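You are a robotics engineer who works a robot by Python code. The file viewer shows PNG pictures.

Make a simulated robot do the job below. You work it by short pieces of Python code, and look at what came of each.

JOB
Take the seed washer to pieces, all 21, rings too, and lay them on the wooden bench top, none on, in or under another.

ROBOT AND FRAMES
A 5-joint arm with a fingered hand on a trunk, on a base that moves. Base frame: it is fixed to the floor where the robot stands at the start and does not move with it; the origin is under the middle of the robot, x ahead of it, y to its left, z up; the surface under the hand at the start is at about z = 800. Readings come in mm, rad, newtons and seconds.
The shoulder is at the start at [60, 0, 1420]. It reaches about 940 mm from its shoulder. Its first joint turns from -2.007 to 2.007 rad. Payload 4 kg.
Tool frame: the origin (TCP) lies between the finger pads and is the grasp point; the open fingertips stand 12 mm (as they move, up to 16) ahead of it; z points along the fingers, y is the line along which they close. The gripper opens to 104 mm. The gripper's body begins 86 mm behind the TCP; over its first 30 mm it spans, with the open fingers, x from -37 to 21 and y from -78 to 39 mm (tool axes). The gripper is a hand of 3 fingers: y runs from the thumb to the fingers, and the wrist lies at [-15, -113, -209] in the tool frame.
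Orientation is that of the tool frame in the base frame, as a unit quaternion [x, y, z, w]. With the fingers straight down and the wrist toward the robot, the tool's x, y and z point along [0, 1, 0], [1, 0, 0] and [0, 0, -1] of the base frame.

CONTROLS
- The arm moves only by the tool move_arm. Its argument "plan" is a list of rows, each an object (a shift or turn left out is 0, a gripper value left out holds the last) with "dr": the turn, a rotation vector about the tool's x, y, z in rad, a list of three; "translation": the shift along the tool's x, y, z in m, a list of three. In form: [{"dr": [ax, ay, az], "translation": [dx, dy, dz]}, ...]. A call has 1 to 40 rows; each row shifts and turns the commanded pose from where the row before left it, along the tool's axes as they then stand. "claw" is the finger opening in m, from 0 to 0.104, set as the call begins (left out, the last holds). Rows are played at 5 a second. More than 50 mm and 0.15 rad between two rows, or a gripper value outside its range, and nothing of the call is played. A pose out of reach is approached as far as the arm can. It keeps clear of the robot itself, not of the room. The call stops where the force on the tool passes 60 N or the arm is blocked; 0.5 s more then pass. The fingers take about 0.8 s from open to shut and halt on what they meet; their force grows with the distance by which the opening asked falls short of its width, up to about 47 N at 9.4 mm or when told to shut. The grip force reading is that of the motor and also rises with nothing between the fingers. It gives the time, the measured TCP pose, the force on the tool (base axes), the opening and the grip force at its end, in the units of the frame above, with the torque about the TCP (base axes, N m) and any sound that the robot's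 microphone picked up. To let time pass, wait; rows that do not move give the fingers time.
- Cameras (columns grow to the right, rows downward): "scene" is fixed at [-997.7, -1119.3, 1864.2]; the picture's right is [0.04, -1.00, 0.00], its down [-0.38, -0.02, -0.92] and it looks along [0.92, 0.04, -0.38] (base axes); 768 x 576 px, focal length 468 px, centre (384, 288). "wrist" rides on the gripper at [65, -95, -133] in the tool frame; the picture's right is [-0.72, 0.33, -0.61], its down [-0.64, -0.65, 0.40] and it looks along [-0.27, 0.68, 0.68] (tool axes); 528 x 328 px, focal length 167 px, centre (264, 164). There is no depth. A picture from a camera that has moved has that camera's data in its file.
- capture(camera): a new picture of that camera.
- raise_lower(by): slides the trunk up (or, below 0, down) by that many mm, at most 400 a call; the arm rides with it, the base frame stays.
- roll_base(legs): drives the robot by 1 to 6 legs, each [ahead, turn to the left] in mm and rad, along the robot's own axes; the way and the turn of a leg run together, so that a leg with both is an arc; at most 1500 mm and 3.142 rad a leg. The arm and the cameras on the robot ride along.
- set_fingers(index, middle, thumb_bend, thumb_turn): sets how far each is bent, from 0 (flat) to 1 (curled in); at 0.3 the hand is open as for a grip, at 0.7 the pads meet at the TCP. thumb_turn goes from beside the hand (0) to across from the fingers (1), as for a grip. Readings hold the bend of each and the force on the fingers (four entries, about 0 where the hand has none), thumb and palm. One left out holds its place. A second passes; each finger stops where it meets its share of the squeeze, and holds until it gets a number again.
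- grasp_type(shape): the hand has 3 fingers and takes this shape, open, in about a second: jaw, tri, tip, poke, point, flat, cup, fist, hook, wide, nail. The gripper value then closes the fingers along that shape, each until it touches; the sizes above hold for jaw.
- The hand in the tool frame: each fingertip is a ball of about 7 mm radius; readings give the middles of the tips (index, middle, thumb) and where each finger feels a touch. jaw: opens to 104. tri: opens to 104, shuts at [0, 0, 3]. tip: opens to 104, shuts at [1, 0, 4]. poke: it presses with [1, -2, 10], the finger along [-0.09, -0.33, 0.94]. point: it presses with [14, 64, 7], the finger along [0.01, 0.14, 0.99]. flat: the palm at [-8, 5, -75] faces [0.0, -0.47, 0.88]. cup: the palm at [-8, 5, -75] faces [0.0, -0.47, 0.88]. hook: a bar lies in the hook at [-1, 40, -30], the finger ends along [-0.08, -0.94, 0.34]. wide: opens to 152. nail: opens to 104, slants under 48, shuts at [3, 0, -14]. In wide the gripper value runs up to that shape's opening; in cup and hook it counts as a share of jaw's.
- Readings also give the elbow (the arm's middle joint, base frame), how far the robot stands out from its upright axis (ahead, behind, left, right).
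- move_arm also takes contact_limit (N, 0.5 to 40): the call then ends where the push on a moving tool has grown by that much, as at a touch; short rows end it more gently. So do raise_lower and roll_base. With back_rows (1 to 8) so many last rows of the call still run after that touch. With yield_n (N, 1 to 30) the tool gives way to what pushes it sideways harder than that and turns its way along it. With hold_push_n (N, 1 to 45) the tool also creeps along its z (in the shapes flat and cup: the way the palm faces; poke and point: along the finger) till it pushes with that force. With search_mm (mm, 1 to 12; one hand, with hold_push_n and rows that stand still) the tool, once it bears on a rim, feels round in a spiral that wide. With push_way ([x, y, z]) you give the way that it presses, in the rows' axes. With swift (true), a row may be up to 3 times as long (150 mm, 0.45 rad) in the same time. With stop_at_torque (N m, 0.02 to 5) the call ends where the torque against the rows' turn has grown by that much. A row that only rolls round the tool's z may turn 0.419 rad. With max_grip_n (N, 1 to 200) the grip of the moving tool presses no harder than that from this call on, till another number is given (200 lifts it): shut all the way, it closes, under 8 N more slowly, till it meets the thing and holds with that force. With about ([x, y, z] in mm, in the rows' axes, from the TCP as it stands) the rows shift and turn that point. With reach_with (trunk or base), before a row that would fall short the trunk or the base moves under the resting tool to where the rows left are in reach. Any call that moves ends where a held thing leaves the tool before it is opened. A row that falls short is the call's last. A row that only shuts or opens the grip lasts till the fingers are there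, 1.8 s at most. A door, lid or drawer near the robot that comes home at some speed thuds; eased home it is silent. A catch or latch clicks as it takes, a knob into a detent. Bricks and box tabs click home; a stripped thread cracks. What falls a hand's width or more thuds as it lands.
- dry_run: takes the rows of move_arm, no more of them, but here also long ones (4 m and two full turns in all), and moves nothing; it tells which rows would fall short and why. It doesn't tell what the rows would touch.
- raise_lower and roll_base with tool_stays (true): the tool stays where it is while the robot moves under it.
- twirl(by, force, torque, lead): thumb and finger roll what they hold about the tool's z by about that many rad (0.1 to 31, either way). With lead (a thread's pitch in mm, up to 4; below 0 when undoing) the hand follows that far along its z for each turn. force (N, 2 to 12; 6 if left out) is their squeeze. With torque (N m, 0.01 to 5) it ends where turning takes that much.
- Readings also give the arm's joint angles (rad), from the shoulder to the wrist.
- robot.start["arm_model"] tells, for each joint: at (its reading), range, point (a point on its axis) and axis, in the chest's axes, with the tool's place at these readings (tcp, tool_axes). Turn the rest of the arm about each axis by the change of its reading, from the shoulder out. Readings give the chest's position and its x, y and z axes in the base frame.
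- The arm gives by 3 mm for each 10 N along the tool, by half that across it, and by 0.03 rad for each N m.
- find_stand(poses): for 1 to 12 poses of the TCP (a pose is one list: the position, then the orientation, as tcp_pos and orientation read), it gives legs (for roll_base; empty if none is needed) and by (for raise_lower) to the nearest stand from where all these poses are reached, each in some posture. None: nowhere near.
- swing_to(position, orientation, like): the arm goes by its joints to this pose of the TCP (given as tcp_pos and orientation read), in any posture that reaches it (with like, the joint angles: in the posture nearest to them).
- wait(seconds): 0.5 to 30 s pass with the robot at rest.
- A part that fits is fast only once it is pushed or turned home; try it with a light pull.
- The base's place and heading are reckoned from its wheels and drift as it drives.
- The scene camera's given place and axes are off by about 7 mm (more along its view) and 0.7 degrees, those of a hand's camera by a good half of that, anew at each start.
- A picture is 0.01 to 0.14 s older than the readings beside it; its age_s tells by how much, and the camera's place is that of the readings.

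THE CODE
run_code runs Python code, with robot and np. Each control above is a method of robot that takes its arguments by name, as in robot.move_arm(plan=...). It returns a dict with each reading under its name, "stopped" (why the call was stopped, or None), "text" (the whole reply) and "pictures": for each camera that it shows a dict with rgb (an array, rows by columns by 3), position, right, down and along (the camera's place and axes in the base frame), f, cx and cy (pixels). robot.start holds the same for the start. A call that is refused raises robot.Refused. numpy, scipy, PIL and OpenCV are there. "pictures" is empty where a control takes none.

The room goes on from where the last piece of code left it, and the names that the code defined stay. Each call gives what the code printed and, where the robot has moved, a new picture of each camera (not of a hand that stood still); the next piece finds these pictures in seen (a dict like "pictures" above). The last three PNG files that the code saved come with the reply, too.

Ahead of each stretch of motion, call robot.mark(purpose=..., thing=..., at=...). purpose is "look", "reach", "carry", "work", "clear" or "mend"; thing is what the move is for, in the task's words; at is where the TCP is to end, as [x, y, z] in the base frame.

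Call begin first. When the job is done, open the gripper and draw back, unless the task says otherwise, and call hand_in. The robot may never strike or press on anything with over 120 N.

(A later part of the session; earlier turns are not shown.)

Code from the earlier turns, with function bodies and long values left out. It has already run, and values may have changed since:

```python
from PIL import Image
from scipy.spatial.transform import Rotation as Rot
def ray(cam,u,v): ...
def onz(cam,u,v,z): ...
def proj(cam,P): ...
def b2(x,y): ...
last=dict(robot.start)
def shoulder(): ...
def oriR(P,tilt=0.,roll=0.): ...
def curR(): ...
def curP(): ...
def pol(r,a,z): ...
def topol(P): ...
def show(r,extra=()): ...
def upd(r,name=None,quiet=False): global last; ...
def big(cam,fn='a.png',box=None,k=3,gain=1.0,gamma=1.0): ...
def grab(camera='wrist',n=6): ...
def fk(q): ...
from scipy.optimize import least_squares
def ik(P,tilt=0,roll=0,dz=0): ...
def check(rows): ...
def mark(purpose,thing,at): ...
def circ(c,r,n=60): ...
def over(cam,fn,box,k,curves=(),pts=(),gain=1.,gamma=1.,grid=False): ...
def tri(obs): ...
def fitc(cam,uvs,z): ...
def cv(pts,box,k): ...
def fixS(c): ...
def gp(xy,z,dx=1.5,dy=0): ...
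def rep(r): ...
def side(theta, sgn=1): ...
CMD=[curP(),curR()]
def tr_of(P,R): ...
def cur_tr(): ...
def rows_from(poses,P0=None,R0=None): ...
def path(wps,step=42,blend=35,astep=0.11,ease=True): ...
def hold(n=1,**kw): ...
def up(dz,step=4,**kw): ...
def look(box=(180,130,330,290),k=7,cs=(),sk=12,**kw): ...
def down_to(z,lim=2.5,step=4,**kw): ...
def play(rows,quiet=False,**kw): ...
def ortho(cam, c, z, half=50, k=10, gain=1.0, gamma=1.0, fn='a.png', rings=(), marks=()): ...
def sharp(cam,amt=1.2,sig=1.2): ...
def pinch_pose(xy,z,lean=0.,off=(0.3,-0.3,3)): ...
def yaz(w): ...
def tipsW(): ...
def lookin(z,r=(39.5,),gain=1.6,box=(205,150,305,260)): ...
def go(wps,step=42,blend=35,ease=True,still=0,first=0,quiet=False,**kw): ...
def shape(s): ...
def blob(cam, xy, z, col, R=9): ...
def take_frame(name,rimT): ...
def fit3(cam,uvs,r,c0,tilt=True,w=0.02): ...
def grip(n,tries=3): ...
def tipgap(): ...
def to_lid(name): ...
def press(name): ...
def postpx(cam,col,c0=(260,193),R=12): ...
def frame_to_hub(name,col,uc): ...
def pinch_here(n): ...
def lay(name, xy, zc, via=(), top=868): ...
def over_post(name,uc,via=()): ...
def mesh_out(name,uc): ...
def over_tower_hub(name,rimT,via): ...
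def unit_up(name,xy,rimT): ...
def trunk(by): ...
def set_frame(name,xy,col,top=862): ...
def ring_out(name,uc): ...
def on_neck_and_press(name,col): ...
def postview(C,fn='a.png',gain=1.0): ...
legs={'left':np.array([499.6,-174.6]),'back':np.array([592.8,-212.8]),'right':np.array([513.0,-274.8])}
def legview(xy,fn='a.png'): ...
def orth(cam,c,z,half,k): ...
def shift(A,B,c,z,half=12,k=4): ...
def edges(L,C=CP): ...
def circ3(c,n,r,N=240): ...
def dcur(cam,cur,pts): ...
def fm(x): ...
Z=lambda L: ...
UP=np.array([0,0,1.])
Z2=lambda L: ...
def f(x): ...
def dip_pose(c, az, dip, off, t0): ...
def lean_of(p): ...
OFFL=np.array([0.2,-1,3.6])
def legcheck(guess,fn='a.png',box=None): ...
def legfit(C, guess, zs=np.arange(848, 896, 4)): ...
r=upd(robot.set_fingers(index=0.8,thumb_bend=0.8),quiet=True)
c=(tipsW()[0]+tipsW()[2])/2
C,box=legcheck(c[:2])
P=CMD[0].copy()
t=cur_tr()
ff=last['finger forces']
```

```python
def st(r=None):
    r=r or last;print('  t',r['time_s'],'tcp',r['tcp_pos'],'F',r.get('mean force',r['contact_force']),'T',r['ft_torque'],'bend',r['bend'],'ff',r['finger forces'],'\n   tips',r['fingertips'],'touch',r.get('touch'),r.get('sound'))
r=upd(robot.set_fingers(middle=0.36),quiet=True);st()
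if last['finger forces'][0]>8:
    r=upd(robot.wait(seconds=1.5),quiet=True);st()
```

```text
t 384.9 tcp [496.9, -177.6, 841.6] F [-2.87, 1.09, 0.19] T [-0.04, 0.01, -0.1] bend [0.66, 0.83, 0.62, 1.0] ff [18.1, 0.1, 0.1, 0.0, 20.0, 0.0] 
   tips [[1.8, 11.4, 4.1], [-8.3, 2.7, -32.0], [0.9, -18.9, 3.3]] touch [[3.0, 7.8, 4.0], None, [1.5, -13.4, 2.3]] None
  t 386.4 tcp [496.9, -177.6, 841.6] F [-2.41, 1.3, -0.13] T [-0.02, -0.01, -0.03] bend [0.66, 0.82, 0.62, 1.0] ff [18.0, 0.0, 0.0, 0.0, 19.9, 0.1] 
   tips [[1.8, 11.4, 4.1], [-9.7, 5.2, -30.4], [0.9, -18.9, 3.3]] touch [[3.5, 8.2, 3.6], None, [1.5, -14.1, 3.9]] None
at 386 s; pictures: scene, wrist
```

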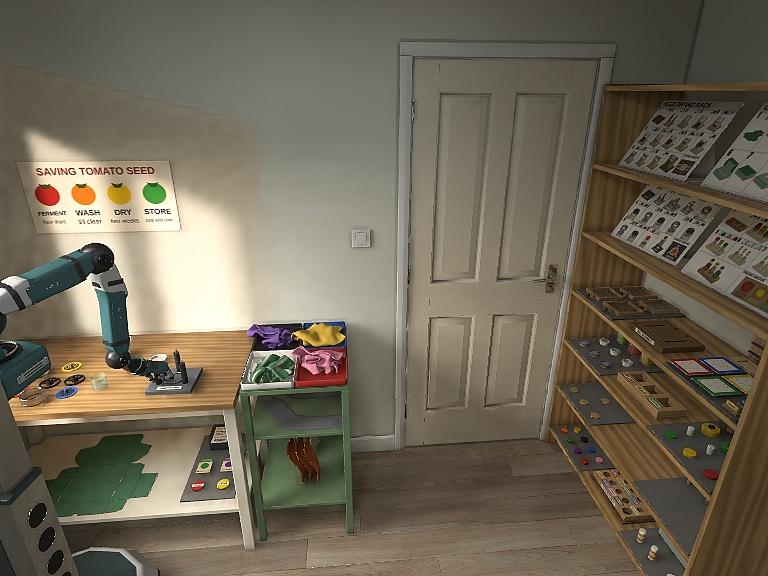

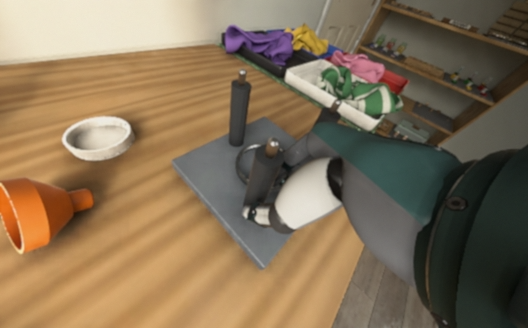

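```python
r=upd(robot.set_fingers(middle=0.3),quiet=True);st();print(r['text'][-300:])
```

```text
t 387.6 tcp [496.8, -177.6, 841.6] F [-2.46, 0.81, 0.06] T [-0.02, 0.01, -0.01] bend [0.66, 0.66, 0.62, 1.0] ff [18.1, 0.0, 0.0, 0.1, 20.0, 0.0] 
   tips [[1.8, 11.4, 4.1], [-11.5, 24.8, -12.0], [0.9, -18.9, 3.3]] touch [[3.3, 7.8, 4.1], None, [1.1, -14.5, 2.7]] None
461, 1.239, 0.0, 2.035, 0.0, -0.876, 0.757]
elbow: [358.6, -147.1, 1380.8]
trunk travel left (down, up): [-818.0, 172.0]
robot x, y, heading: [-0.7, 0.7, -0.0]
stands out: [519.0, 286.0, 326.0, 326.0]
chest position: [-0.9, 0.3, 1305.7]
chest axes: [[1.0, 0.0, 0.0], [0.0, 1.0, 0.0], [0.0, 0.0, 1.0]]
at 388 s; pictures: scene, wrist
```

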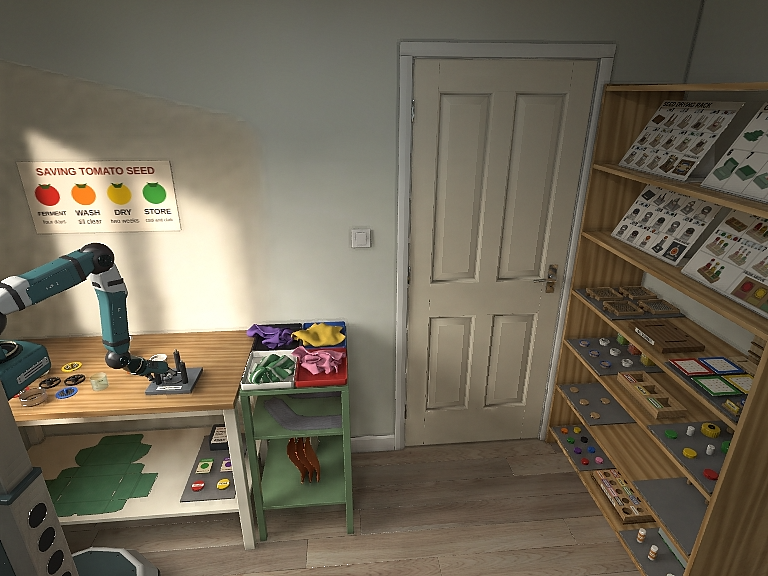

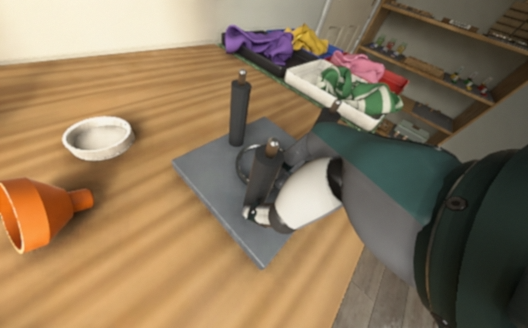

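```python
for i in range(3):
    r=upd(robot.set_fingers(middle=0.35),quiet=True);st()
    if last['bend'][1]<0.38 or last['finger forces'][1]>3: break
```

```text
t 388.6 tcp [496.9, -177.6, 841.5] F [-2.44, 1.03, -0.24] T [-0.04, 0.01, -0.06] bend [0.66, 0.48, 0.62, 1.0] ff [18.0, 0.0, 0.0, 0.0, 19.9, 0.0] 
   tips [[1.8, 11.4, 4.1], [-11.1, 38.7, -2.1], [0.9, -18.9, 3.3]] touch [[3.6, 8.6, 3.7], None, [1.2, -14.3, 2.9]] None
  t 389.5 tcp [496.9, -177.7, 841.5] F [-2.43, 1.41, -0.11] T [0.0, 0.02, -0.02] bend [0.66, 0.38, 0.61, 1.0] ff [17.6, 0.0, 0.1, 0.1, 19.6, 0.0] 
   tips [[1.8, 11.4, 4.1], [-11.6, 48.6, 3.6], [0.9, -18.9, 3.3]] touch [[2.6, 7.8, 4.4], None, [0.3, -13.6, 2.8]] None
  t 390.4 tcp [496.3, -177.2, 840.8] F [-2.6, 2.94, 0.04] T [-0.23, -0.07, -0.09] bend [0.65, 0.33, 0.61, 1.0] ff [11.0, 4.5, 0.0, 0.1, 17.9, 0.0] 
   tips [[3.3, 12.4, 4.2], [-10.1, 55.4, 5.2], [0.9, -18.3, 2.7]] touch [[3.6, 8.7, 4.9], [-14.8, 58.1, 12.4], [2.1, -13.0, 2.1]] None
at 390 s; pictures: scene, wrist
```

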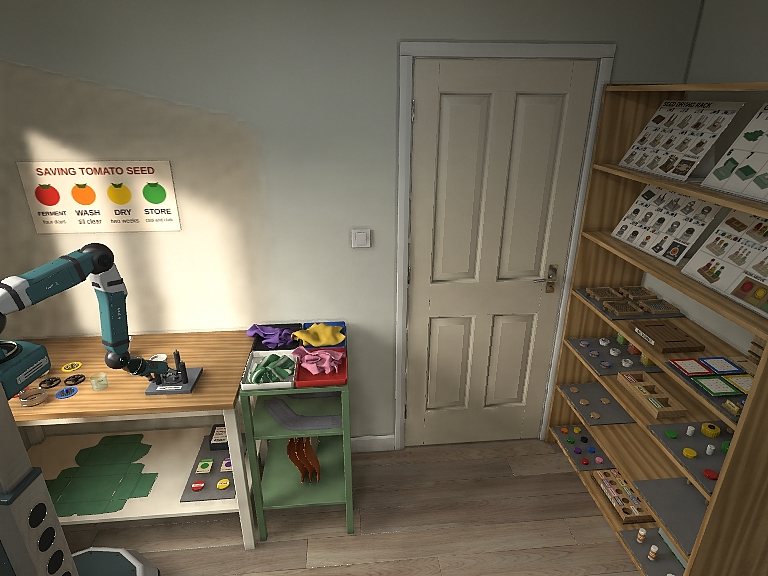

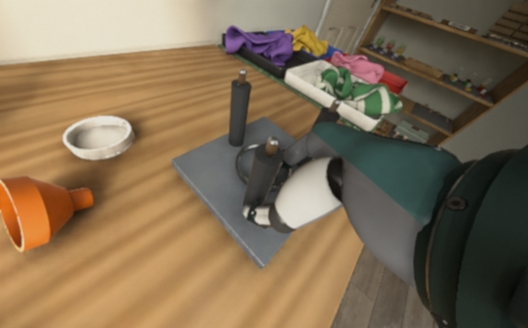

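```python
def lever(dd,rise,n=3,**kw):
    P,R=CMD;c=P+R@OFFL;az=np.degrees(np.arctan2(R[1,1],R[0,1]));d0=-np.degrees(np.arcsin(R[2,1]));t=cur_tr();ps=[]
    for k in range(1,n+1):
        p=dip_pose(c+[0,0,rise*k/n],az,d0+dd*k/n,OFFL,t);t=p[3:];ps.append((p[:3],oriR(p[:3],*t)))
    rows=rows_from(ps)+[{'translation':[0,0,0]}]*kw.pop('still',2);check(rows);play(rows,True,**kw);print('dip',round(d0+dd,1),'lean',lean_of(p));st()
mark('work','leg',[499,-177,848])
lever(5,2.3)
W=grab(n=6);over(sharp(W,.7),'w2.png',(160,110,330,290),6,gain=1.3,gamma=.8)
```

```text
!! mean force: [-3.02, 2.57, -1.78]
  !! touch: [[3.6, 9.3, 4.8], [-13.7, 54.7, 10.1], [-0.3, -13.7, 3.2]]
dip 8.0 lean 24.3
  t 391.6 tcp [497.2, -180.8, 840.9] F [-3.02, 2.57, -1.78] T [-0.34, -0.16, 0.05] bend [0.65, 0.35, 0.63, 1.0] ff [11.8, 5.5, 0.1, 0.0, 16.4, 0.0] 
   tips [[3.3, 12.4, 4.2], [-10.3, 54.7, 2.4], [-1.0, -16.9, 3.6]] touch [[3.6, 9.3, 4.8], [-13.7, 54.7, 10.1], [-0.3, -13.7, 3.2]] None
at 392 s; pictures: scene, wrist, w2.png
```

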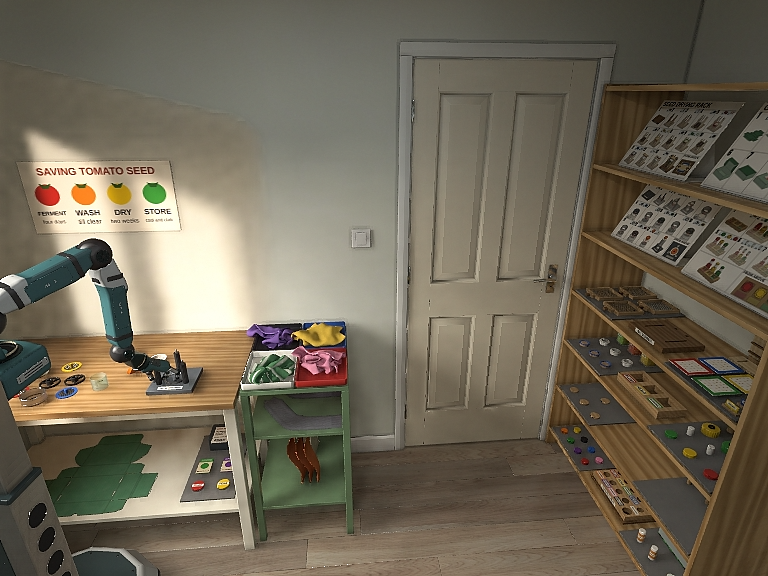

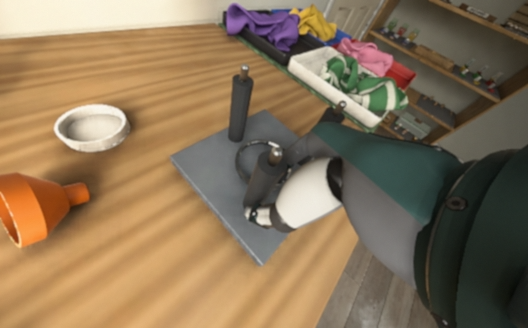

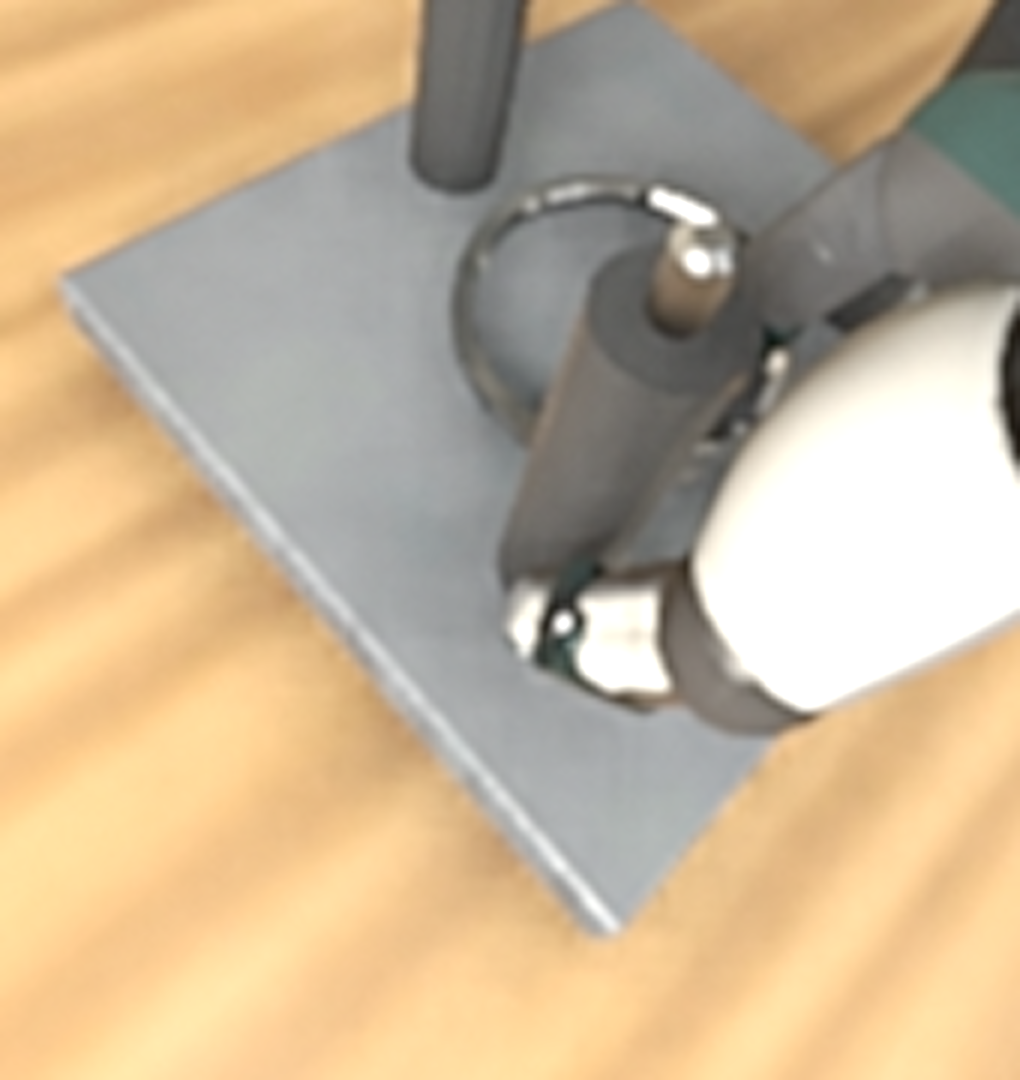

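```python
hold(3,max_grip_n=32,quiet=True);st()
```

```text
!! mean force: [-3.56, 1.65, -1.43]
  !! touch: [[2.9, 9.3, 4.9], [-15.2, 52.9, 9.6], [0.6, -12.8, 2.9]]
  t 392.2 tcp [497.2, -180.3, 840.8] F [-3.56, 1.65, -1.43] T [-0.24, -0.12, -0.03] bend [0.64, 0.36, 0.63, 1.0] ff [12.6, 3.1, 0.1, 0.0, 16.3, 0.0] 
   tips [[2.7, 14.0, 3.8], [-10.9, 52.2, 3.2], [-1.7, -16.5, 3.3]] touch [[2.9, 9.3, 4.9], [-15.2, 52.9, 9.6], [0.6, -12.8, 2.9]] None
at 392 s; pictures: scene, wrist
```

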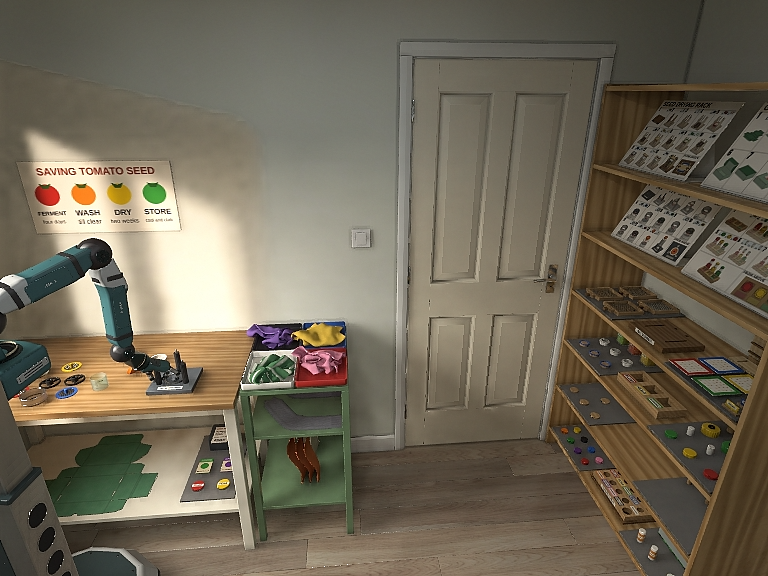

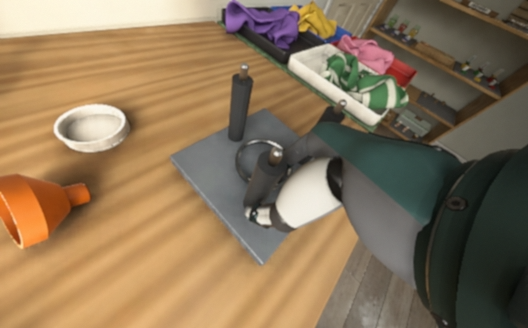

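```python
lever(5,1.8)
```

```text
!! mean force: [-2.38, 5.36, -1.77]
  !! touch: [[4.9, 8.5, 4.3], [-12.8, 52.5, 8.4], [-0.2, -13.8, 3.4]]
dip 13.0 lean 20.4
  t 393.4 tcp [495.8, -180.4, 842.5] F [-2.38, 5.36, -1.77] T [-0.6, -0.25, 0.07] bend [0.65, 0.36, 0.63, 1.0] ff [9.5, 9.9, 0.0, 0.0, 17.1, 0.0] 
   tips [[3.9, 12.7, 4.1], [-9.2, 52.7, 1.7], [-1.7, -16.5, 3.3]] touch [[4.9, 8.5, 4.3], [-12.8, 52.5, 8.4], [-0.2, -13.8, 3.4]] None
at 393 s; pictures: scene, wrist
```

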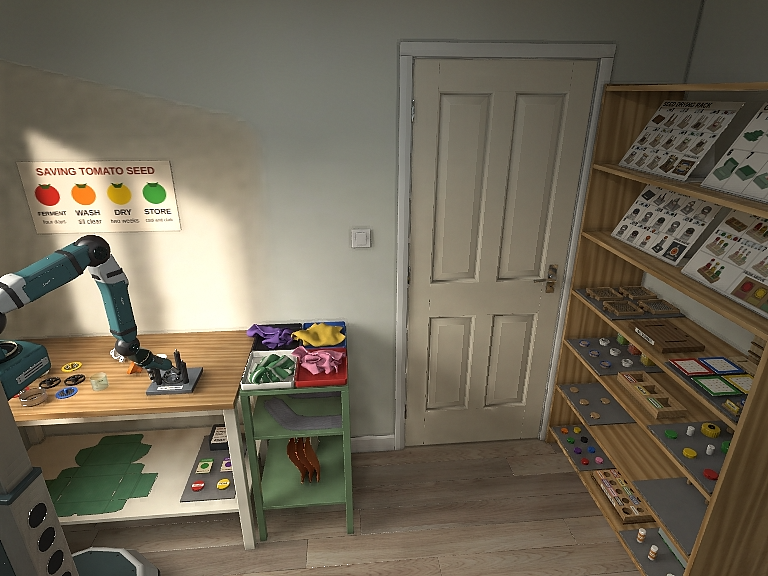

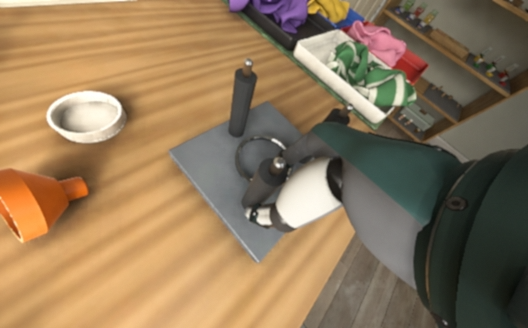

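```python
def lever(dd,rise,n=3,sy=0,sx=0,**kw):
    P,R=CMD;c=P+R@OFFL;azr=np.arctan2(R[1,1],R[0,1]);az=np.degrees(azr);d0=-np.degrees(np.arcsin(R[2,1]));t=cur_tr();ps=[]
    dv=np.array([sy*np.cos(azr)-sx*np.sin(azr),sy*np.sin(azr)+sx*np.cos(azr),rise])
    for k in range(1,n+1):
        p=dip_pose(c+dv*k/n,az,d0+dd*k/n,OFFL,t);t=p[3:];ps.append((p[:3],oriR(p[:3],*t)))
    rows=rows_from(ps)+[{'translation':[0,0,0]}]*kw.pop('still',2);check(rows);play(rows,True,**kw);print('dip',round(d0+dd,1),'lean',lean_of(p));st()
lever(4,2.0,sy=-1.5)
W=grab(n=6);over(sharp(W,.7),'w2.png',(160,110,330,290),6,gain=1.3,gamma=.8)
```

```text
!! mean force: [-0.92, 4.61, -0.7]
  !! touch: [[5.0, 8.9, 4.9], [-13.3, 53.0, 7.8], [-0.9, -13.2, 2.0]]
dip 17.0 lean 17.1
  t 394.5 tcp [496.5, -181.4, 845.7] F [-0.92, 4.61, -0.7] T [-0.82, -0.42, 0.18] bend [0.65, 0.36, 0.63, 1.0] ff [9.6, 13.2, 0.1, 0.0, 17.6, 0.0] 
   tips [[3.9, 12.7, 4.1], [-9.5, 51.6, 0.4], [-3.6, -17.5, 2.5]] touch [[5.0, 8.9, 4.9], [-13.3, 53.0, 7.8], [-0.9, -13.2, 2.0]] None
at 395 s; pictures: scene, wrist, w2.png
```

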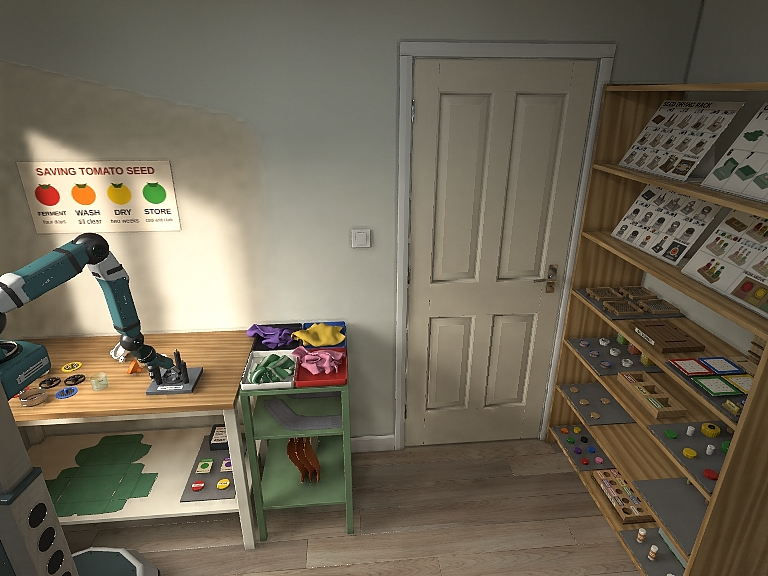

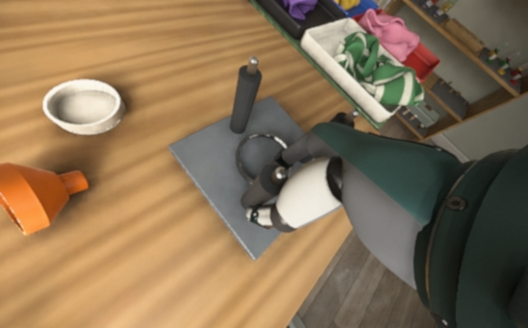

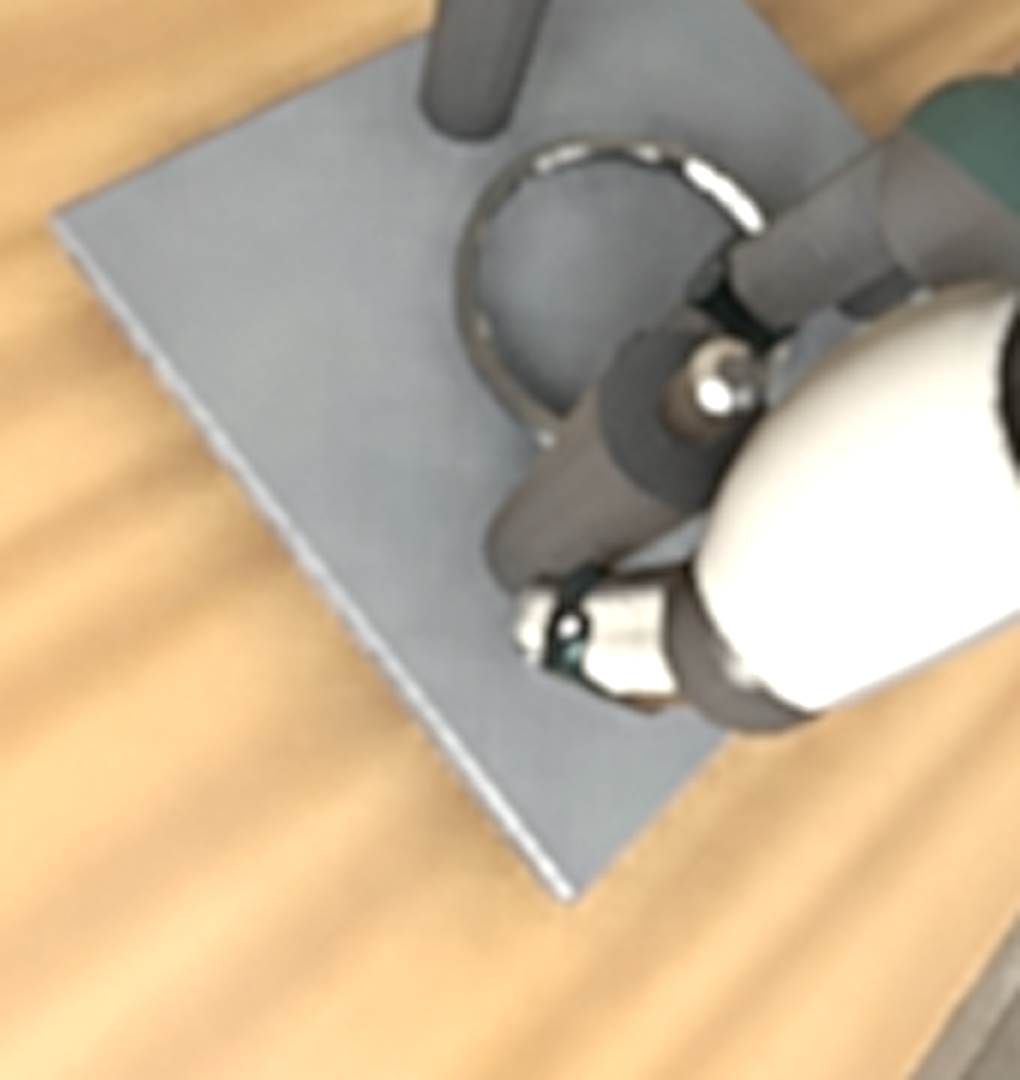

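```python
def refine_cam(C,pts3,uv):
    def cam(x):
        c=dict(C);Rr=Rot.from_rotvec(x[3:6]).as_matrix();c['position']=np.array(C['position'])+x[:3]
        for k in('right','down','along'): c[k]=Rr@np.array(C[k])
        return c
    s=least_squares(lambda x:np.r_[(proj(cam(x),pts3)-uv).ravel(),x[:3]*0.2,x[3:]*200],np.zeros(6));return cam(s.x),s.x
W=grab(n=16)
over(sharp(W,.7),'w2.png',(225,140,305,230),12,gain=1.6,gamma=.8,curves=[circ3(np.r_[legs['left']+[-1,-2],z],UP,10.3) for z in (820,904)])
print(last['text'])
```

```text
time_s: 394.5
tcp_pos: [496.5, -181.4, 845.7]
orientation: [0.95, 0.242, 0.107, -0.169]
contact_force: [-1.0, 4.1, -0.1]
mean force: [-0.92, 4.61, -0.7]
ft_torque: [-0.82, -0.42, 0.18]
gripper_width: 16.3
grip_force: 20.4
shape: fingers
bend: [0.65, 0.36, 0.63, 1.0]
finger forces: [9.6, 13.2, 0.1, 0.0, 17.6, 0.0]
fingertips: [[3.9, 12.7, 4.1], [-9.5, 51.6, 0.4], [-3.6, -17.5, 2.5]]
touch: [[5.0, 8.9, 4.9], [-13.3, 53.0, 7.8], [-0.9, -13.2, 2.0]]
joint angles: [0.468, 1.133, 0.0, 1.946, 0.0, -0.396, 0.702]
elbow: [348.8, -146.6, 1414.9]
joints allow a turn about the tool's z of: [0.0, 0.0]
trunk travel left (down, up): [-818.0, 172.0]
robot x, y, heading: [-0.7, 0.7, -0.0]
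stands out: [530.0, 286.0, 326.0, 326.0]
chest position: [0.1, 0.3, 1305.0]
chest axes: [[1.0, 0.0, 0.0001], [0.0, 1.0, -0.0005], [-0.0001, 0.0005, 1.0]]
at 395 s; pictures: w2.png
```

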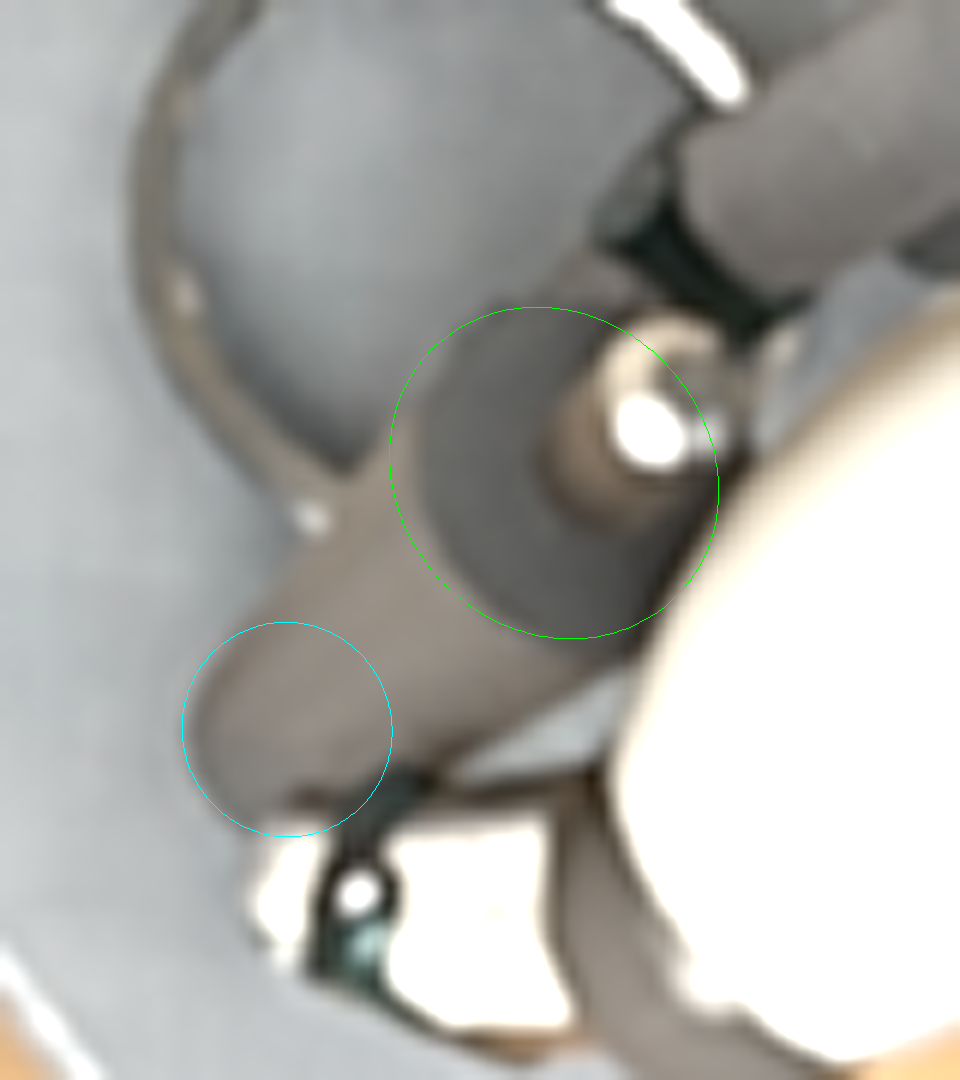

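```python
lever(4,2.0,sy=-1.5)
W=grab(n=6);over(sharp(W,.7),'w2.png',(160,110,330,290),6,gain=1.3,gamma=.8)
```

```text
!! mean force: [-1.52, 1.27, -0.72]
  !! touch: [[3.5, 9.0, 6.2], [-12.9, 52.6, 7.7], [-1.0, -11.6, 1.9]]
dip 21.0 lean 13.8
  t 395.6 tcp [496.1, -181.8, 848.0] F [-1.52, 1.27, -0.72] T [-0.91, -0.63, 0.15] bend [0.64, 0.36, 0.63, 1.0] ff [11.5, 14.6, 0.0, 0.1, 19.3, 0.1] 
   tips [[4.2, 14.7, 5.0], [-8.4, 52.3, -0.2], [-3.7, -16.5, 1.8]] touch [[3.5, 9.0, 6.2], [-12.9, 52.6, 7.7], [-1.0, -11.6, 1.9]] None
at 396 s; pictures: scene, wrist, w2.png
```

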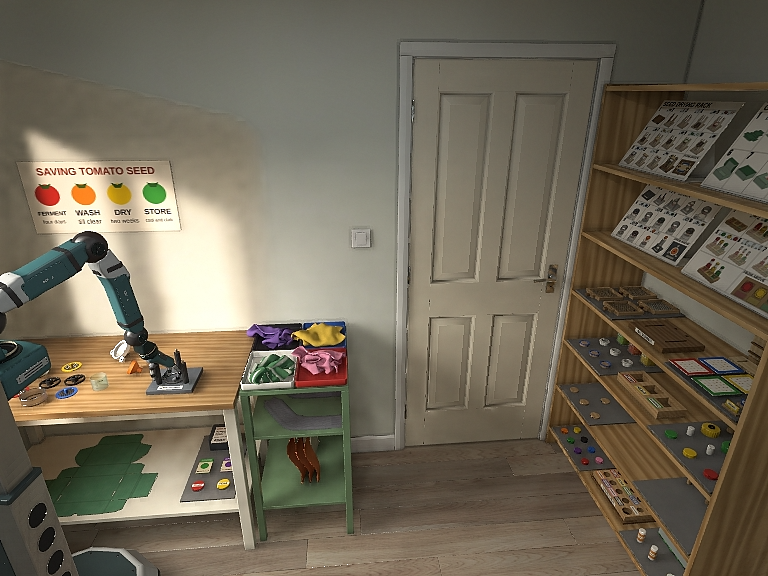

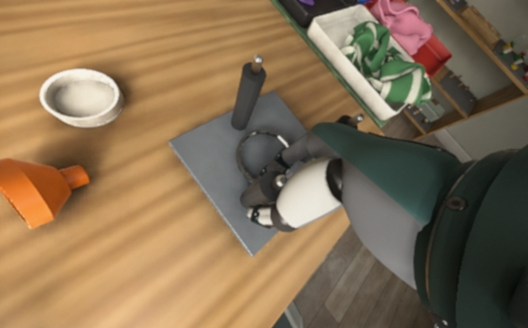

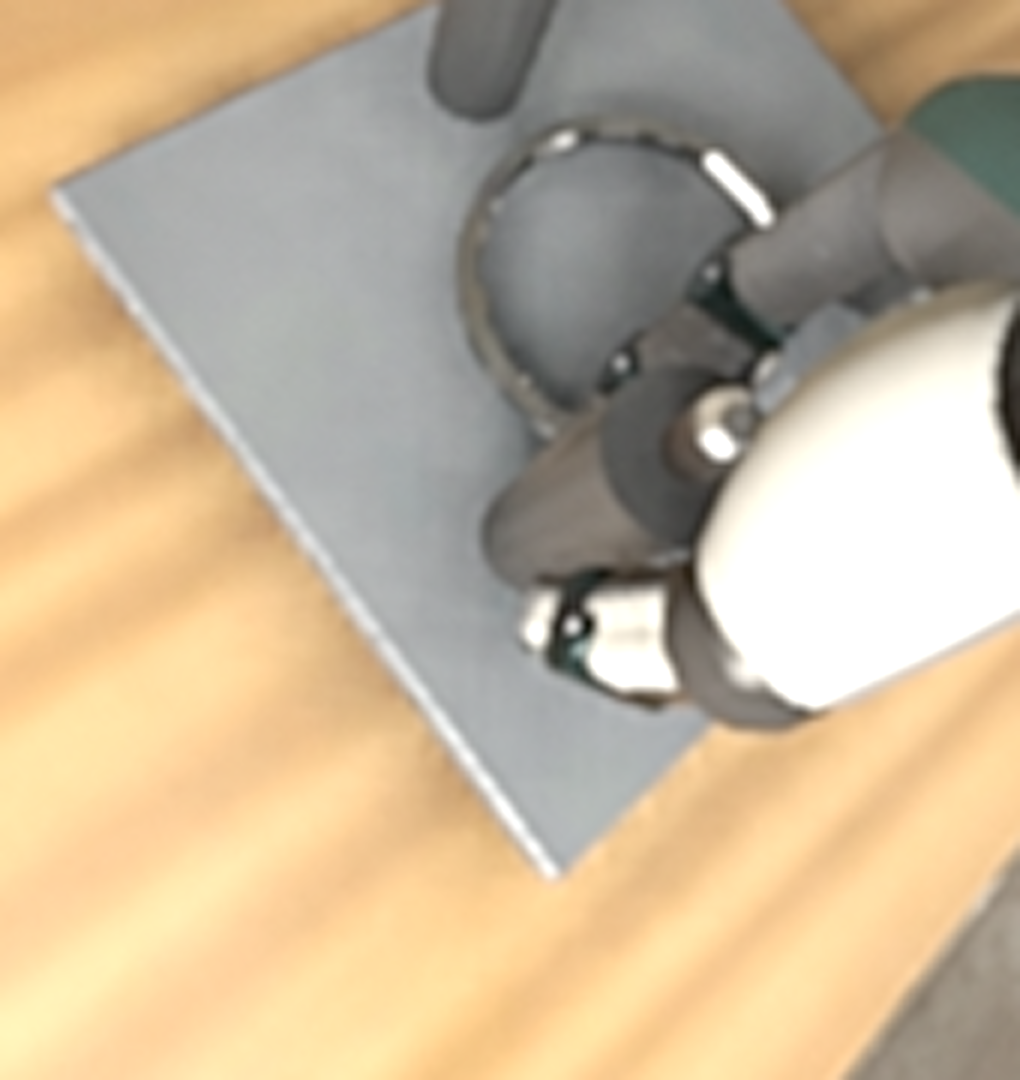

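```python
lever(0,-2.5,n=2)
```

```text
!! mean force: [-0.5, 3.5, 3.83]
  !! touch: [[5.1, 9.9, 6.1], [-12.3, 53.5, 7.8], [-0.5, -12.0, 2.2]]
dip 21.0 lean 13.8
  t 396.5 tcp [494.5, -181.3, 847.8] F [-0.5, 3.5, 3.83] T [-0.97, -0.59, 0.18] bend [0.64, 0.36, 0.63, 1.0] ff [10.5, 15.8, 0.1, 0.0, 19.3, 0.0] 
   tips [[4.2, 14.7, 5.0], [-8.9, 53.0, 0.0], [-2.8, -16.3, 3.6]] touch [[5.1, 9.9, 6.1], [-12.3, 53.5, 7.8], [-0.5, -12.0, 2.2]] None
at 397 s; pictures: scene, wrist
```

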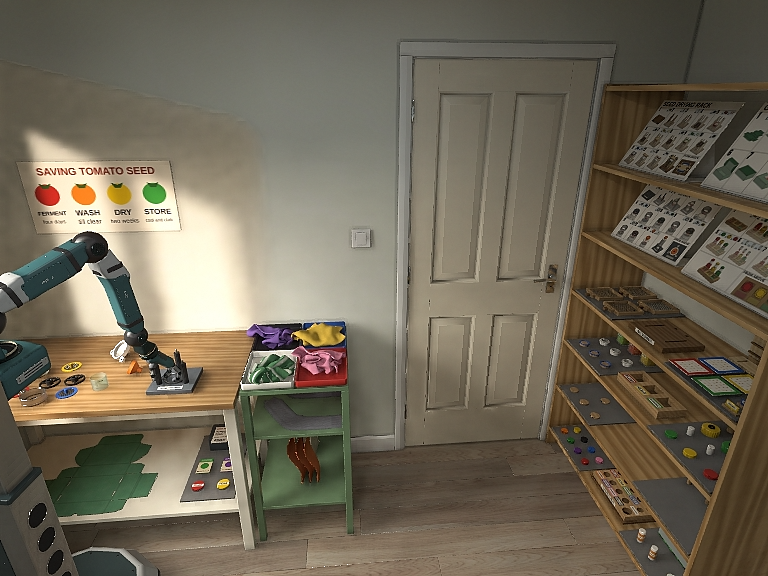

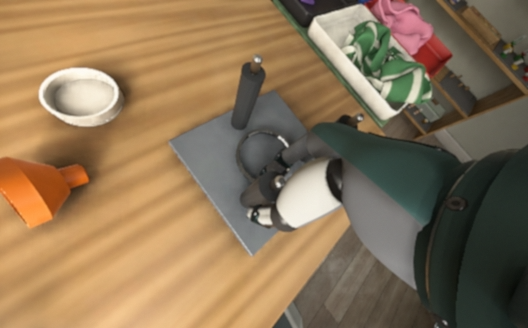

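```python
W=grab(n=16)
a=orth(sharp(C,.7),(530,-185),820,90,5);b=orth(sharp(W,.7),(530,-185),820,90,5)
g=lambda a:(255*np.clip(a*1.4/255,0,1)**.8).astype(np.uint8)
Image.fromarray(np.hstack([g(a),g(b)])).save('o.png')
a=orth(sharp(C,.7),(500,-176),904,30,14);b=orth(sharp(W,.7),(500,-176),904,30,14)
Image.fromarray(np.hstack([g(a),g(b)])).save('o2.png')
print(C['position'],W['position'])
```

```text
[ 452.  -104.5  992.8] [ 500.4 -130.5 1015.7]
at 397 s; pictures: o.png, o2.png
```

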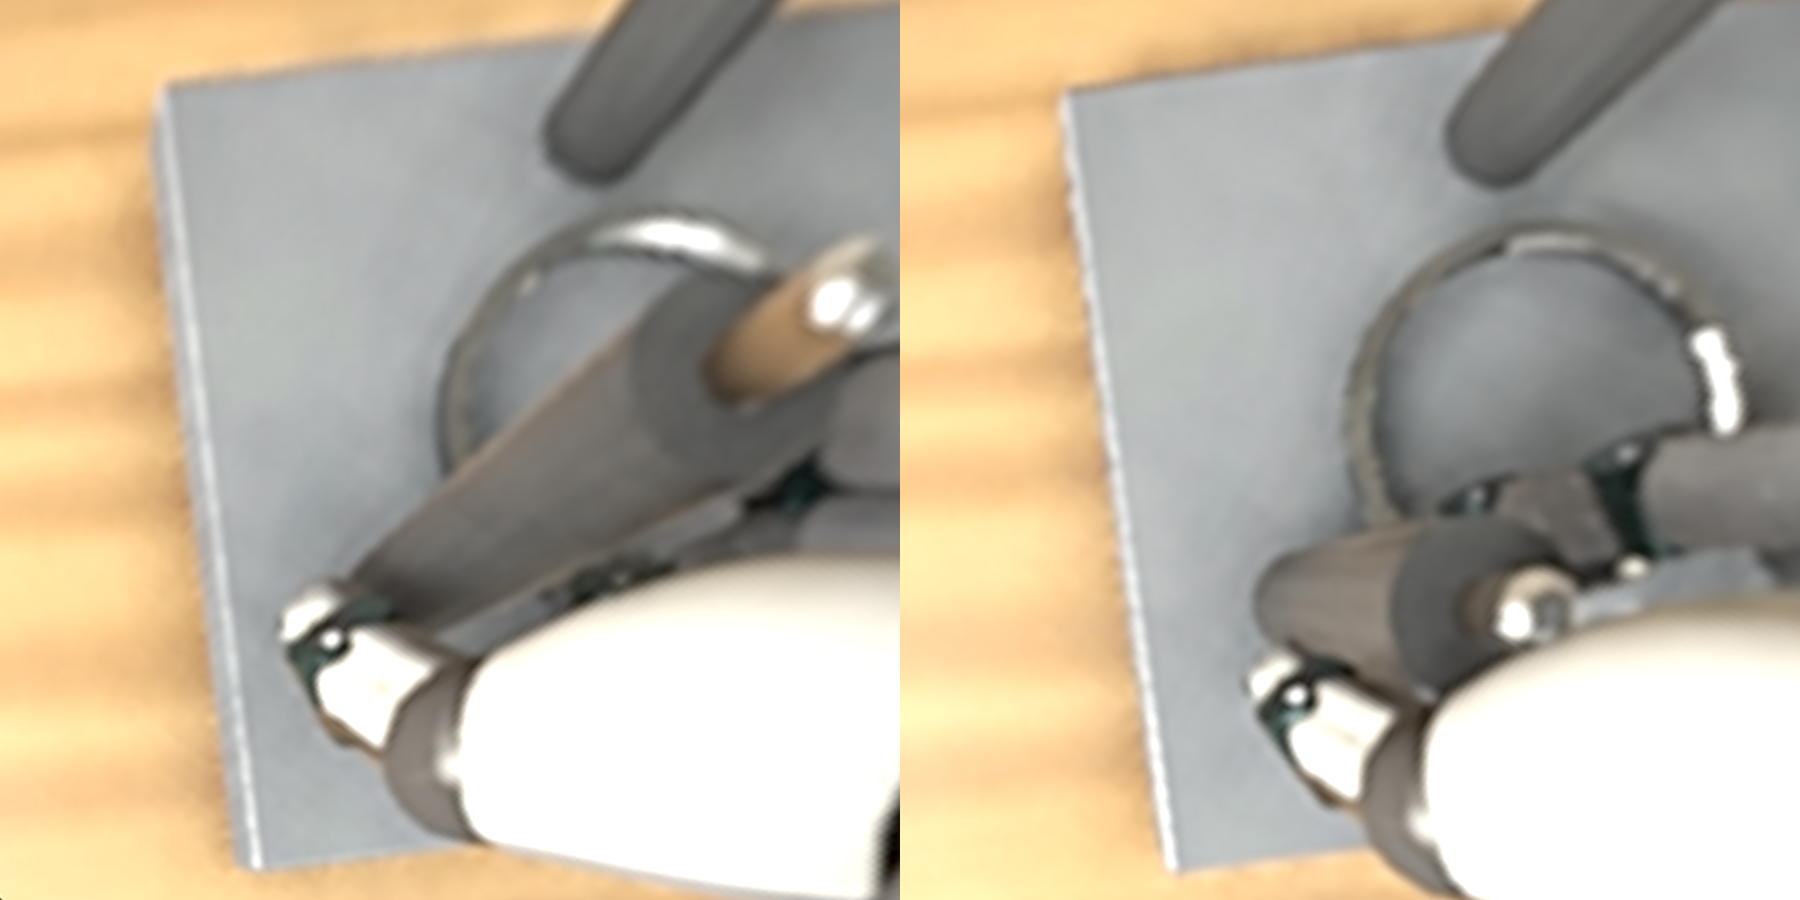

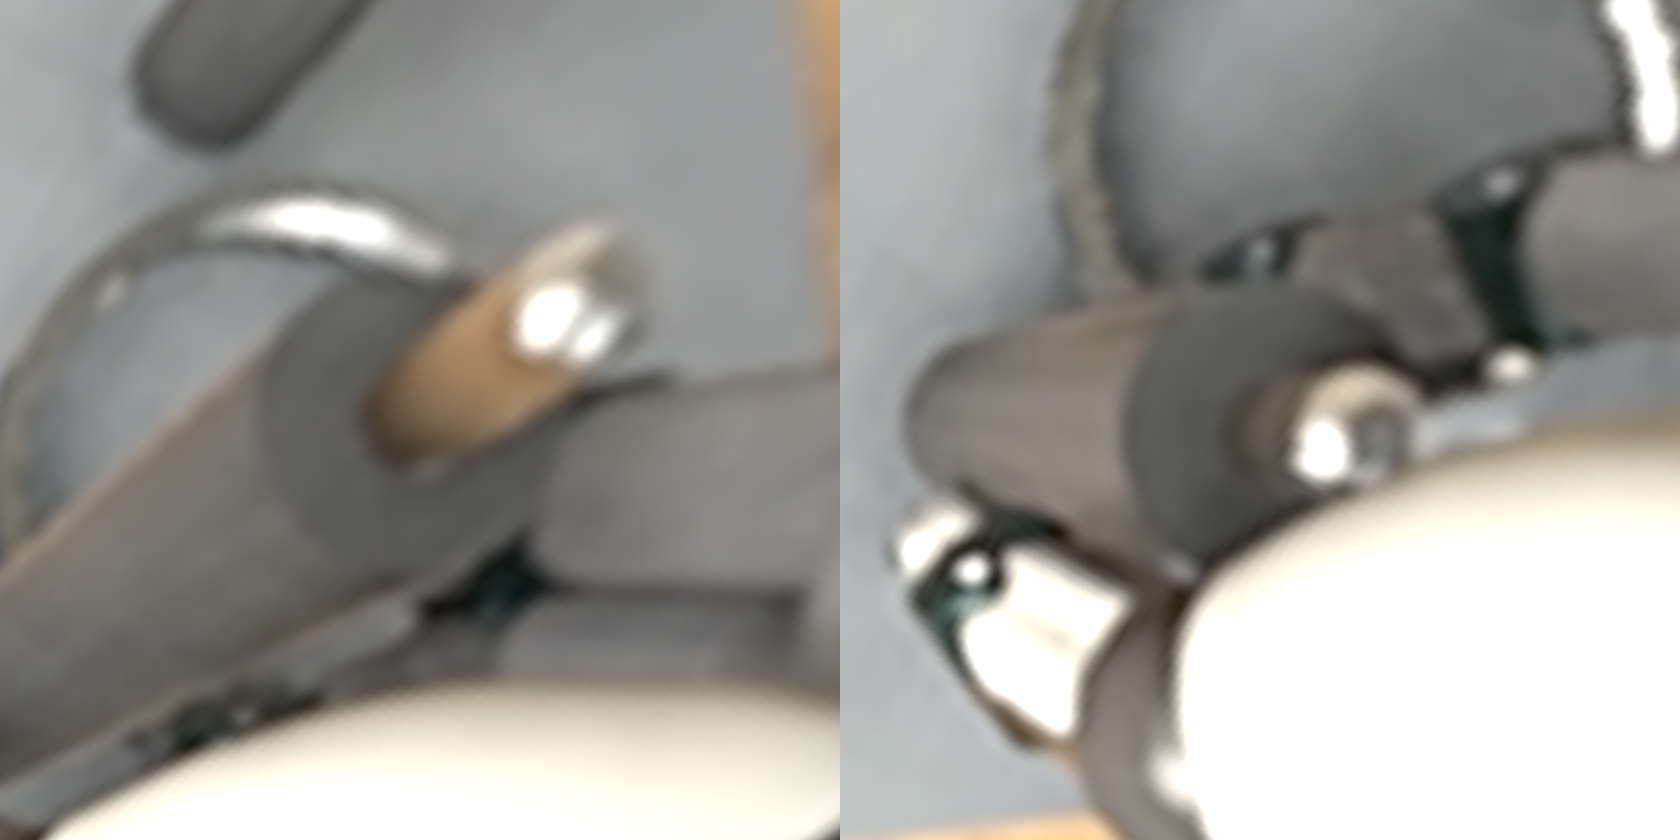

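```python
mark('mend','leg',[497,-179,840])
r=upd(robot.set_fingers(index=0.56,thumb_bend=0.56,thumb_turn=0.94),quiet=True);st()
```

```text
  t 397.8 tcp [497.9, -177.9, 847.9] F [-1.16, -0.83, 4.35] T [-0.25, -0.05, 0.0] bend [0.57, 0.37, 0.49, 0.96] ff [0.0, 3.9, 0.0, 0.1, 0.9, 0.1] 
   tips [[4.4, 23.2, 5.7], [-7.7, 50.7, 0.4], [9.1, -39.1, 1.7]] touch [None, [-11.8, 50.7, 7.6], [15.1, -27.4, -64.6]] None
at 398 s; pictures: scene, wrist
```

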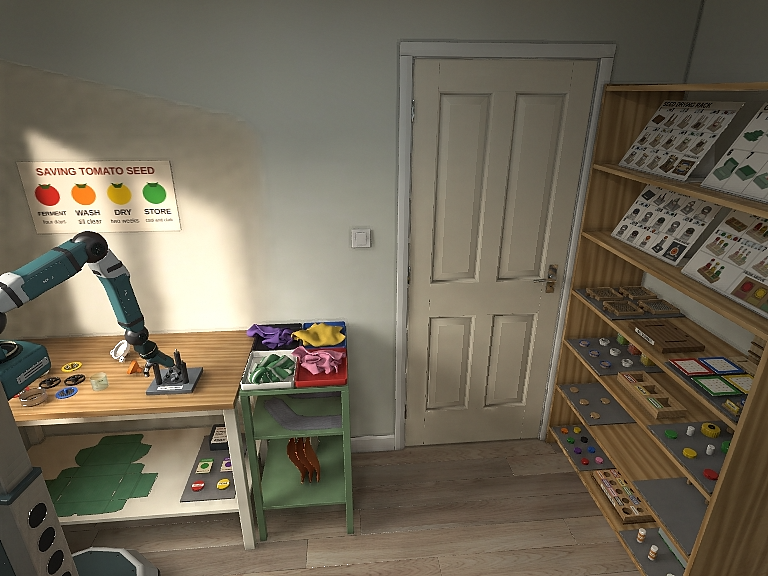

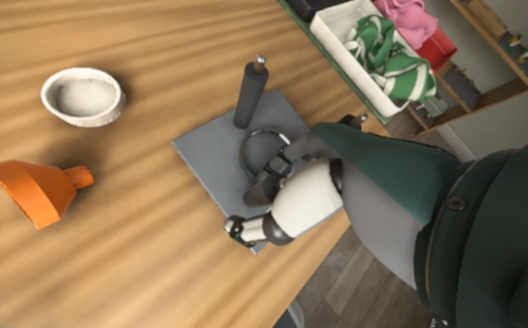

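```python
OFFL=np.array([5.5,-1,3.6]);Lc=np.array([499.6,-176.])
def solve_pose(c,lean,dip,off,t0=None):
    def f(x):
        R=oriR(x[:3],x[3],x[4])
        return np.r_[x[:3]+R@np.array(off)-c,100*(np.arctan2(R[2,0],-R[2,2])-np.radians(lean)),100*(R[2,1]+np.sin(np.radians(dip)))]
    return least_squares(f,np.r_[c,t0 if t0 is not None else [0.2,np.sign(lean)*0.8]]).x
p=solve_pose(np.r_[Lc,841],40,1,OFFL);R=oriR(p[:3],*p[3:]);print(np.round(p,2),np.degrees(np.arctan2(R[1,1],R[0,1])),p[:3]+R@np.array([-11,52,3.6]))
pm=solve_pose(np.r_[Lc,847],24,13,OFFL*[.7,1,1])
CMD[0]=CMD[0]+[0,0,0]
go([pm,p],step=24,blend=5)
r=upd(robot.set_fingers(index=0.58,thumb_bend=0.6,thumb_turn=0.97),quiet=True);st()
print(np.round(tipsW(),1))
c=curP()+curR()@OFFL;print(c)
C,box=legcheck(c[:2])
```

```text
[ 493.92 -179.36  840.21    0.25    0.96] -67.9785058029858 [ 507.68 -229.69  829.47]
t 399.9 tcp [494.7, -180.3, 839.7] err [ 0.8 -0.9 -0.5] [-3.  6.  3.] F [-0.1, -0.1, 0.3] T [-0.03, 0.0, 0.01] w 50.2 ff [0.1, 0.1, 0.1, 0.1, 0.0, 0.0]
  t 400.8 tcp [494.8, -180.3, 839.7] F [0.21, -0.29, 0.31] T [-0.01, 0.02, 0.02] bend [0.57, 0.36, 0.55, 0.99] ff [0.0, 0.0, 0.0, 0.1, 0.1, 0.1] 
   tips [[6.2, 23.7, 3.6], [-8.2, 52.1, 0.3], [4.5, -21.8, 3.1]] touch None None
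[[ 510.3 -199.6  840.5]
 [ 508.7 -230.8  833.4]
 [ 491.6 -158.1  840.6]]
[ 500.48 -176.92  840.45]
tips centre [ 501.  -178.8  840.5] box (206, 119, 296, 229)
at 401 s; pictures: scene, wrist, a.png
```

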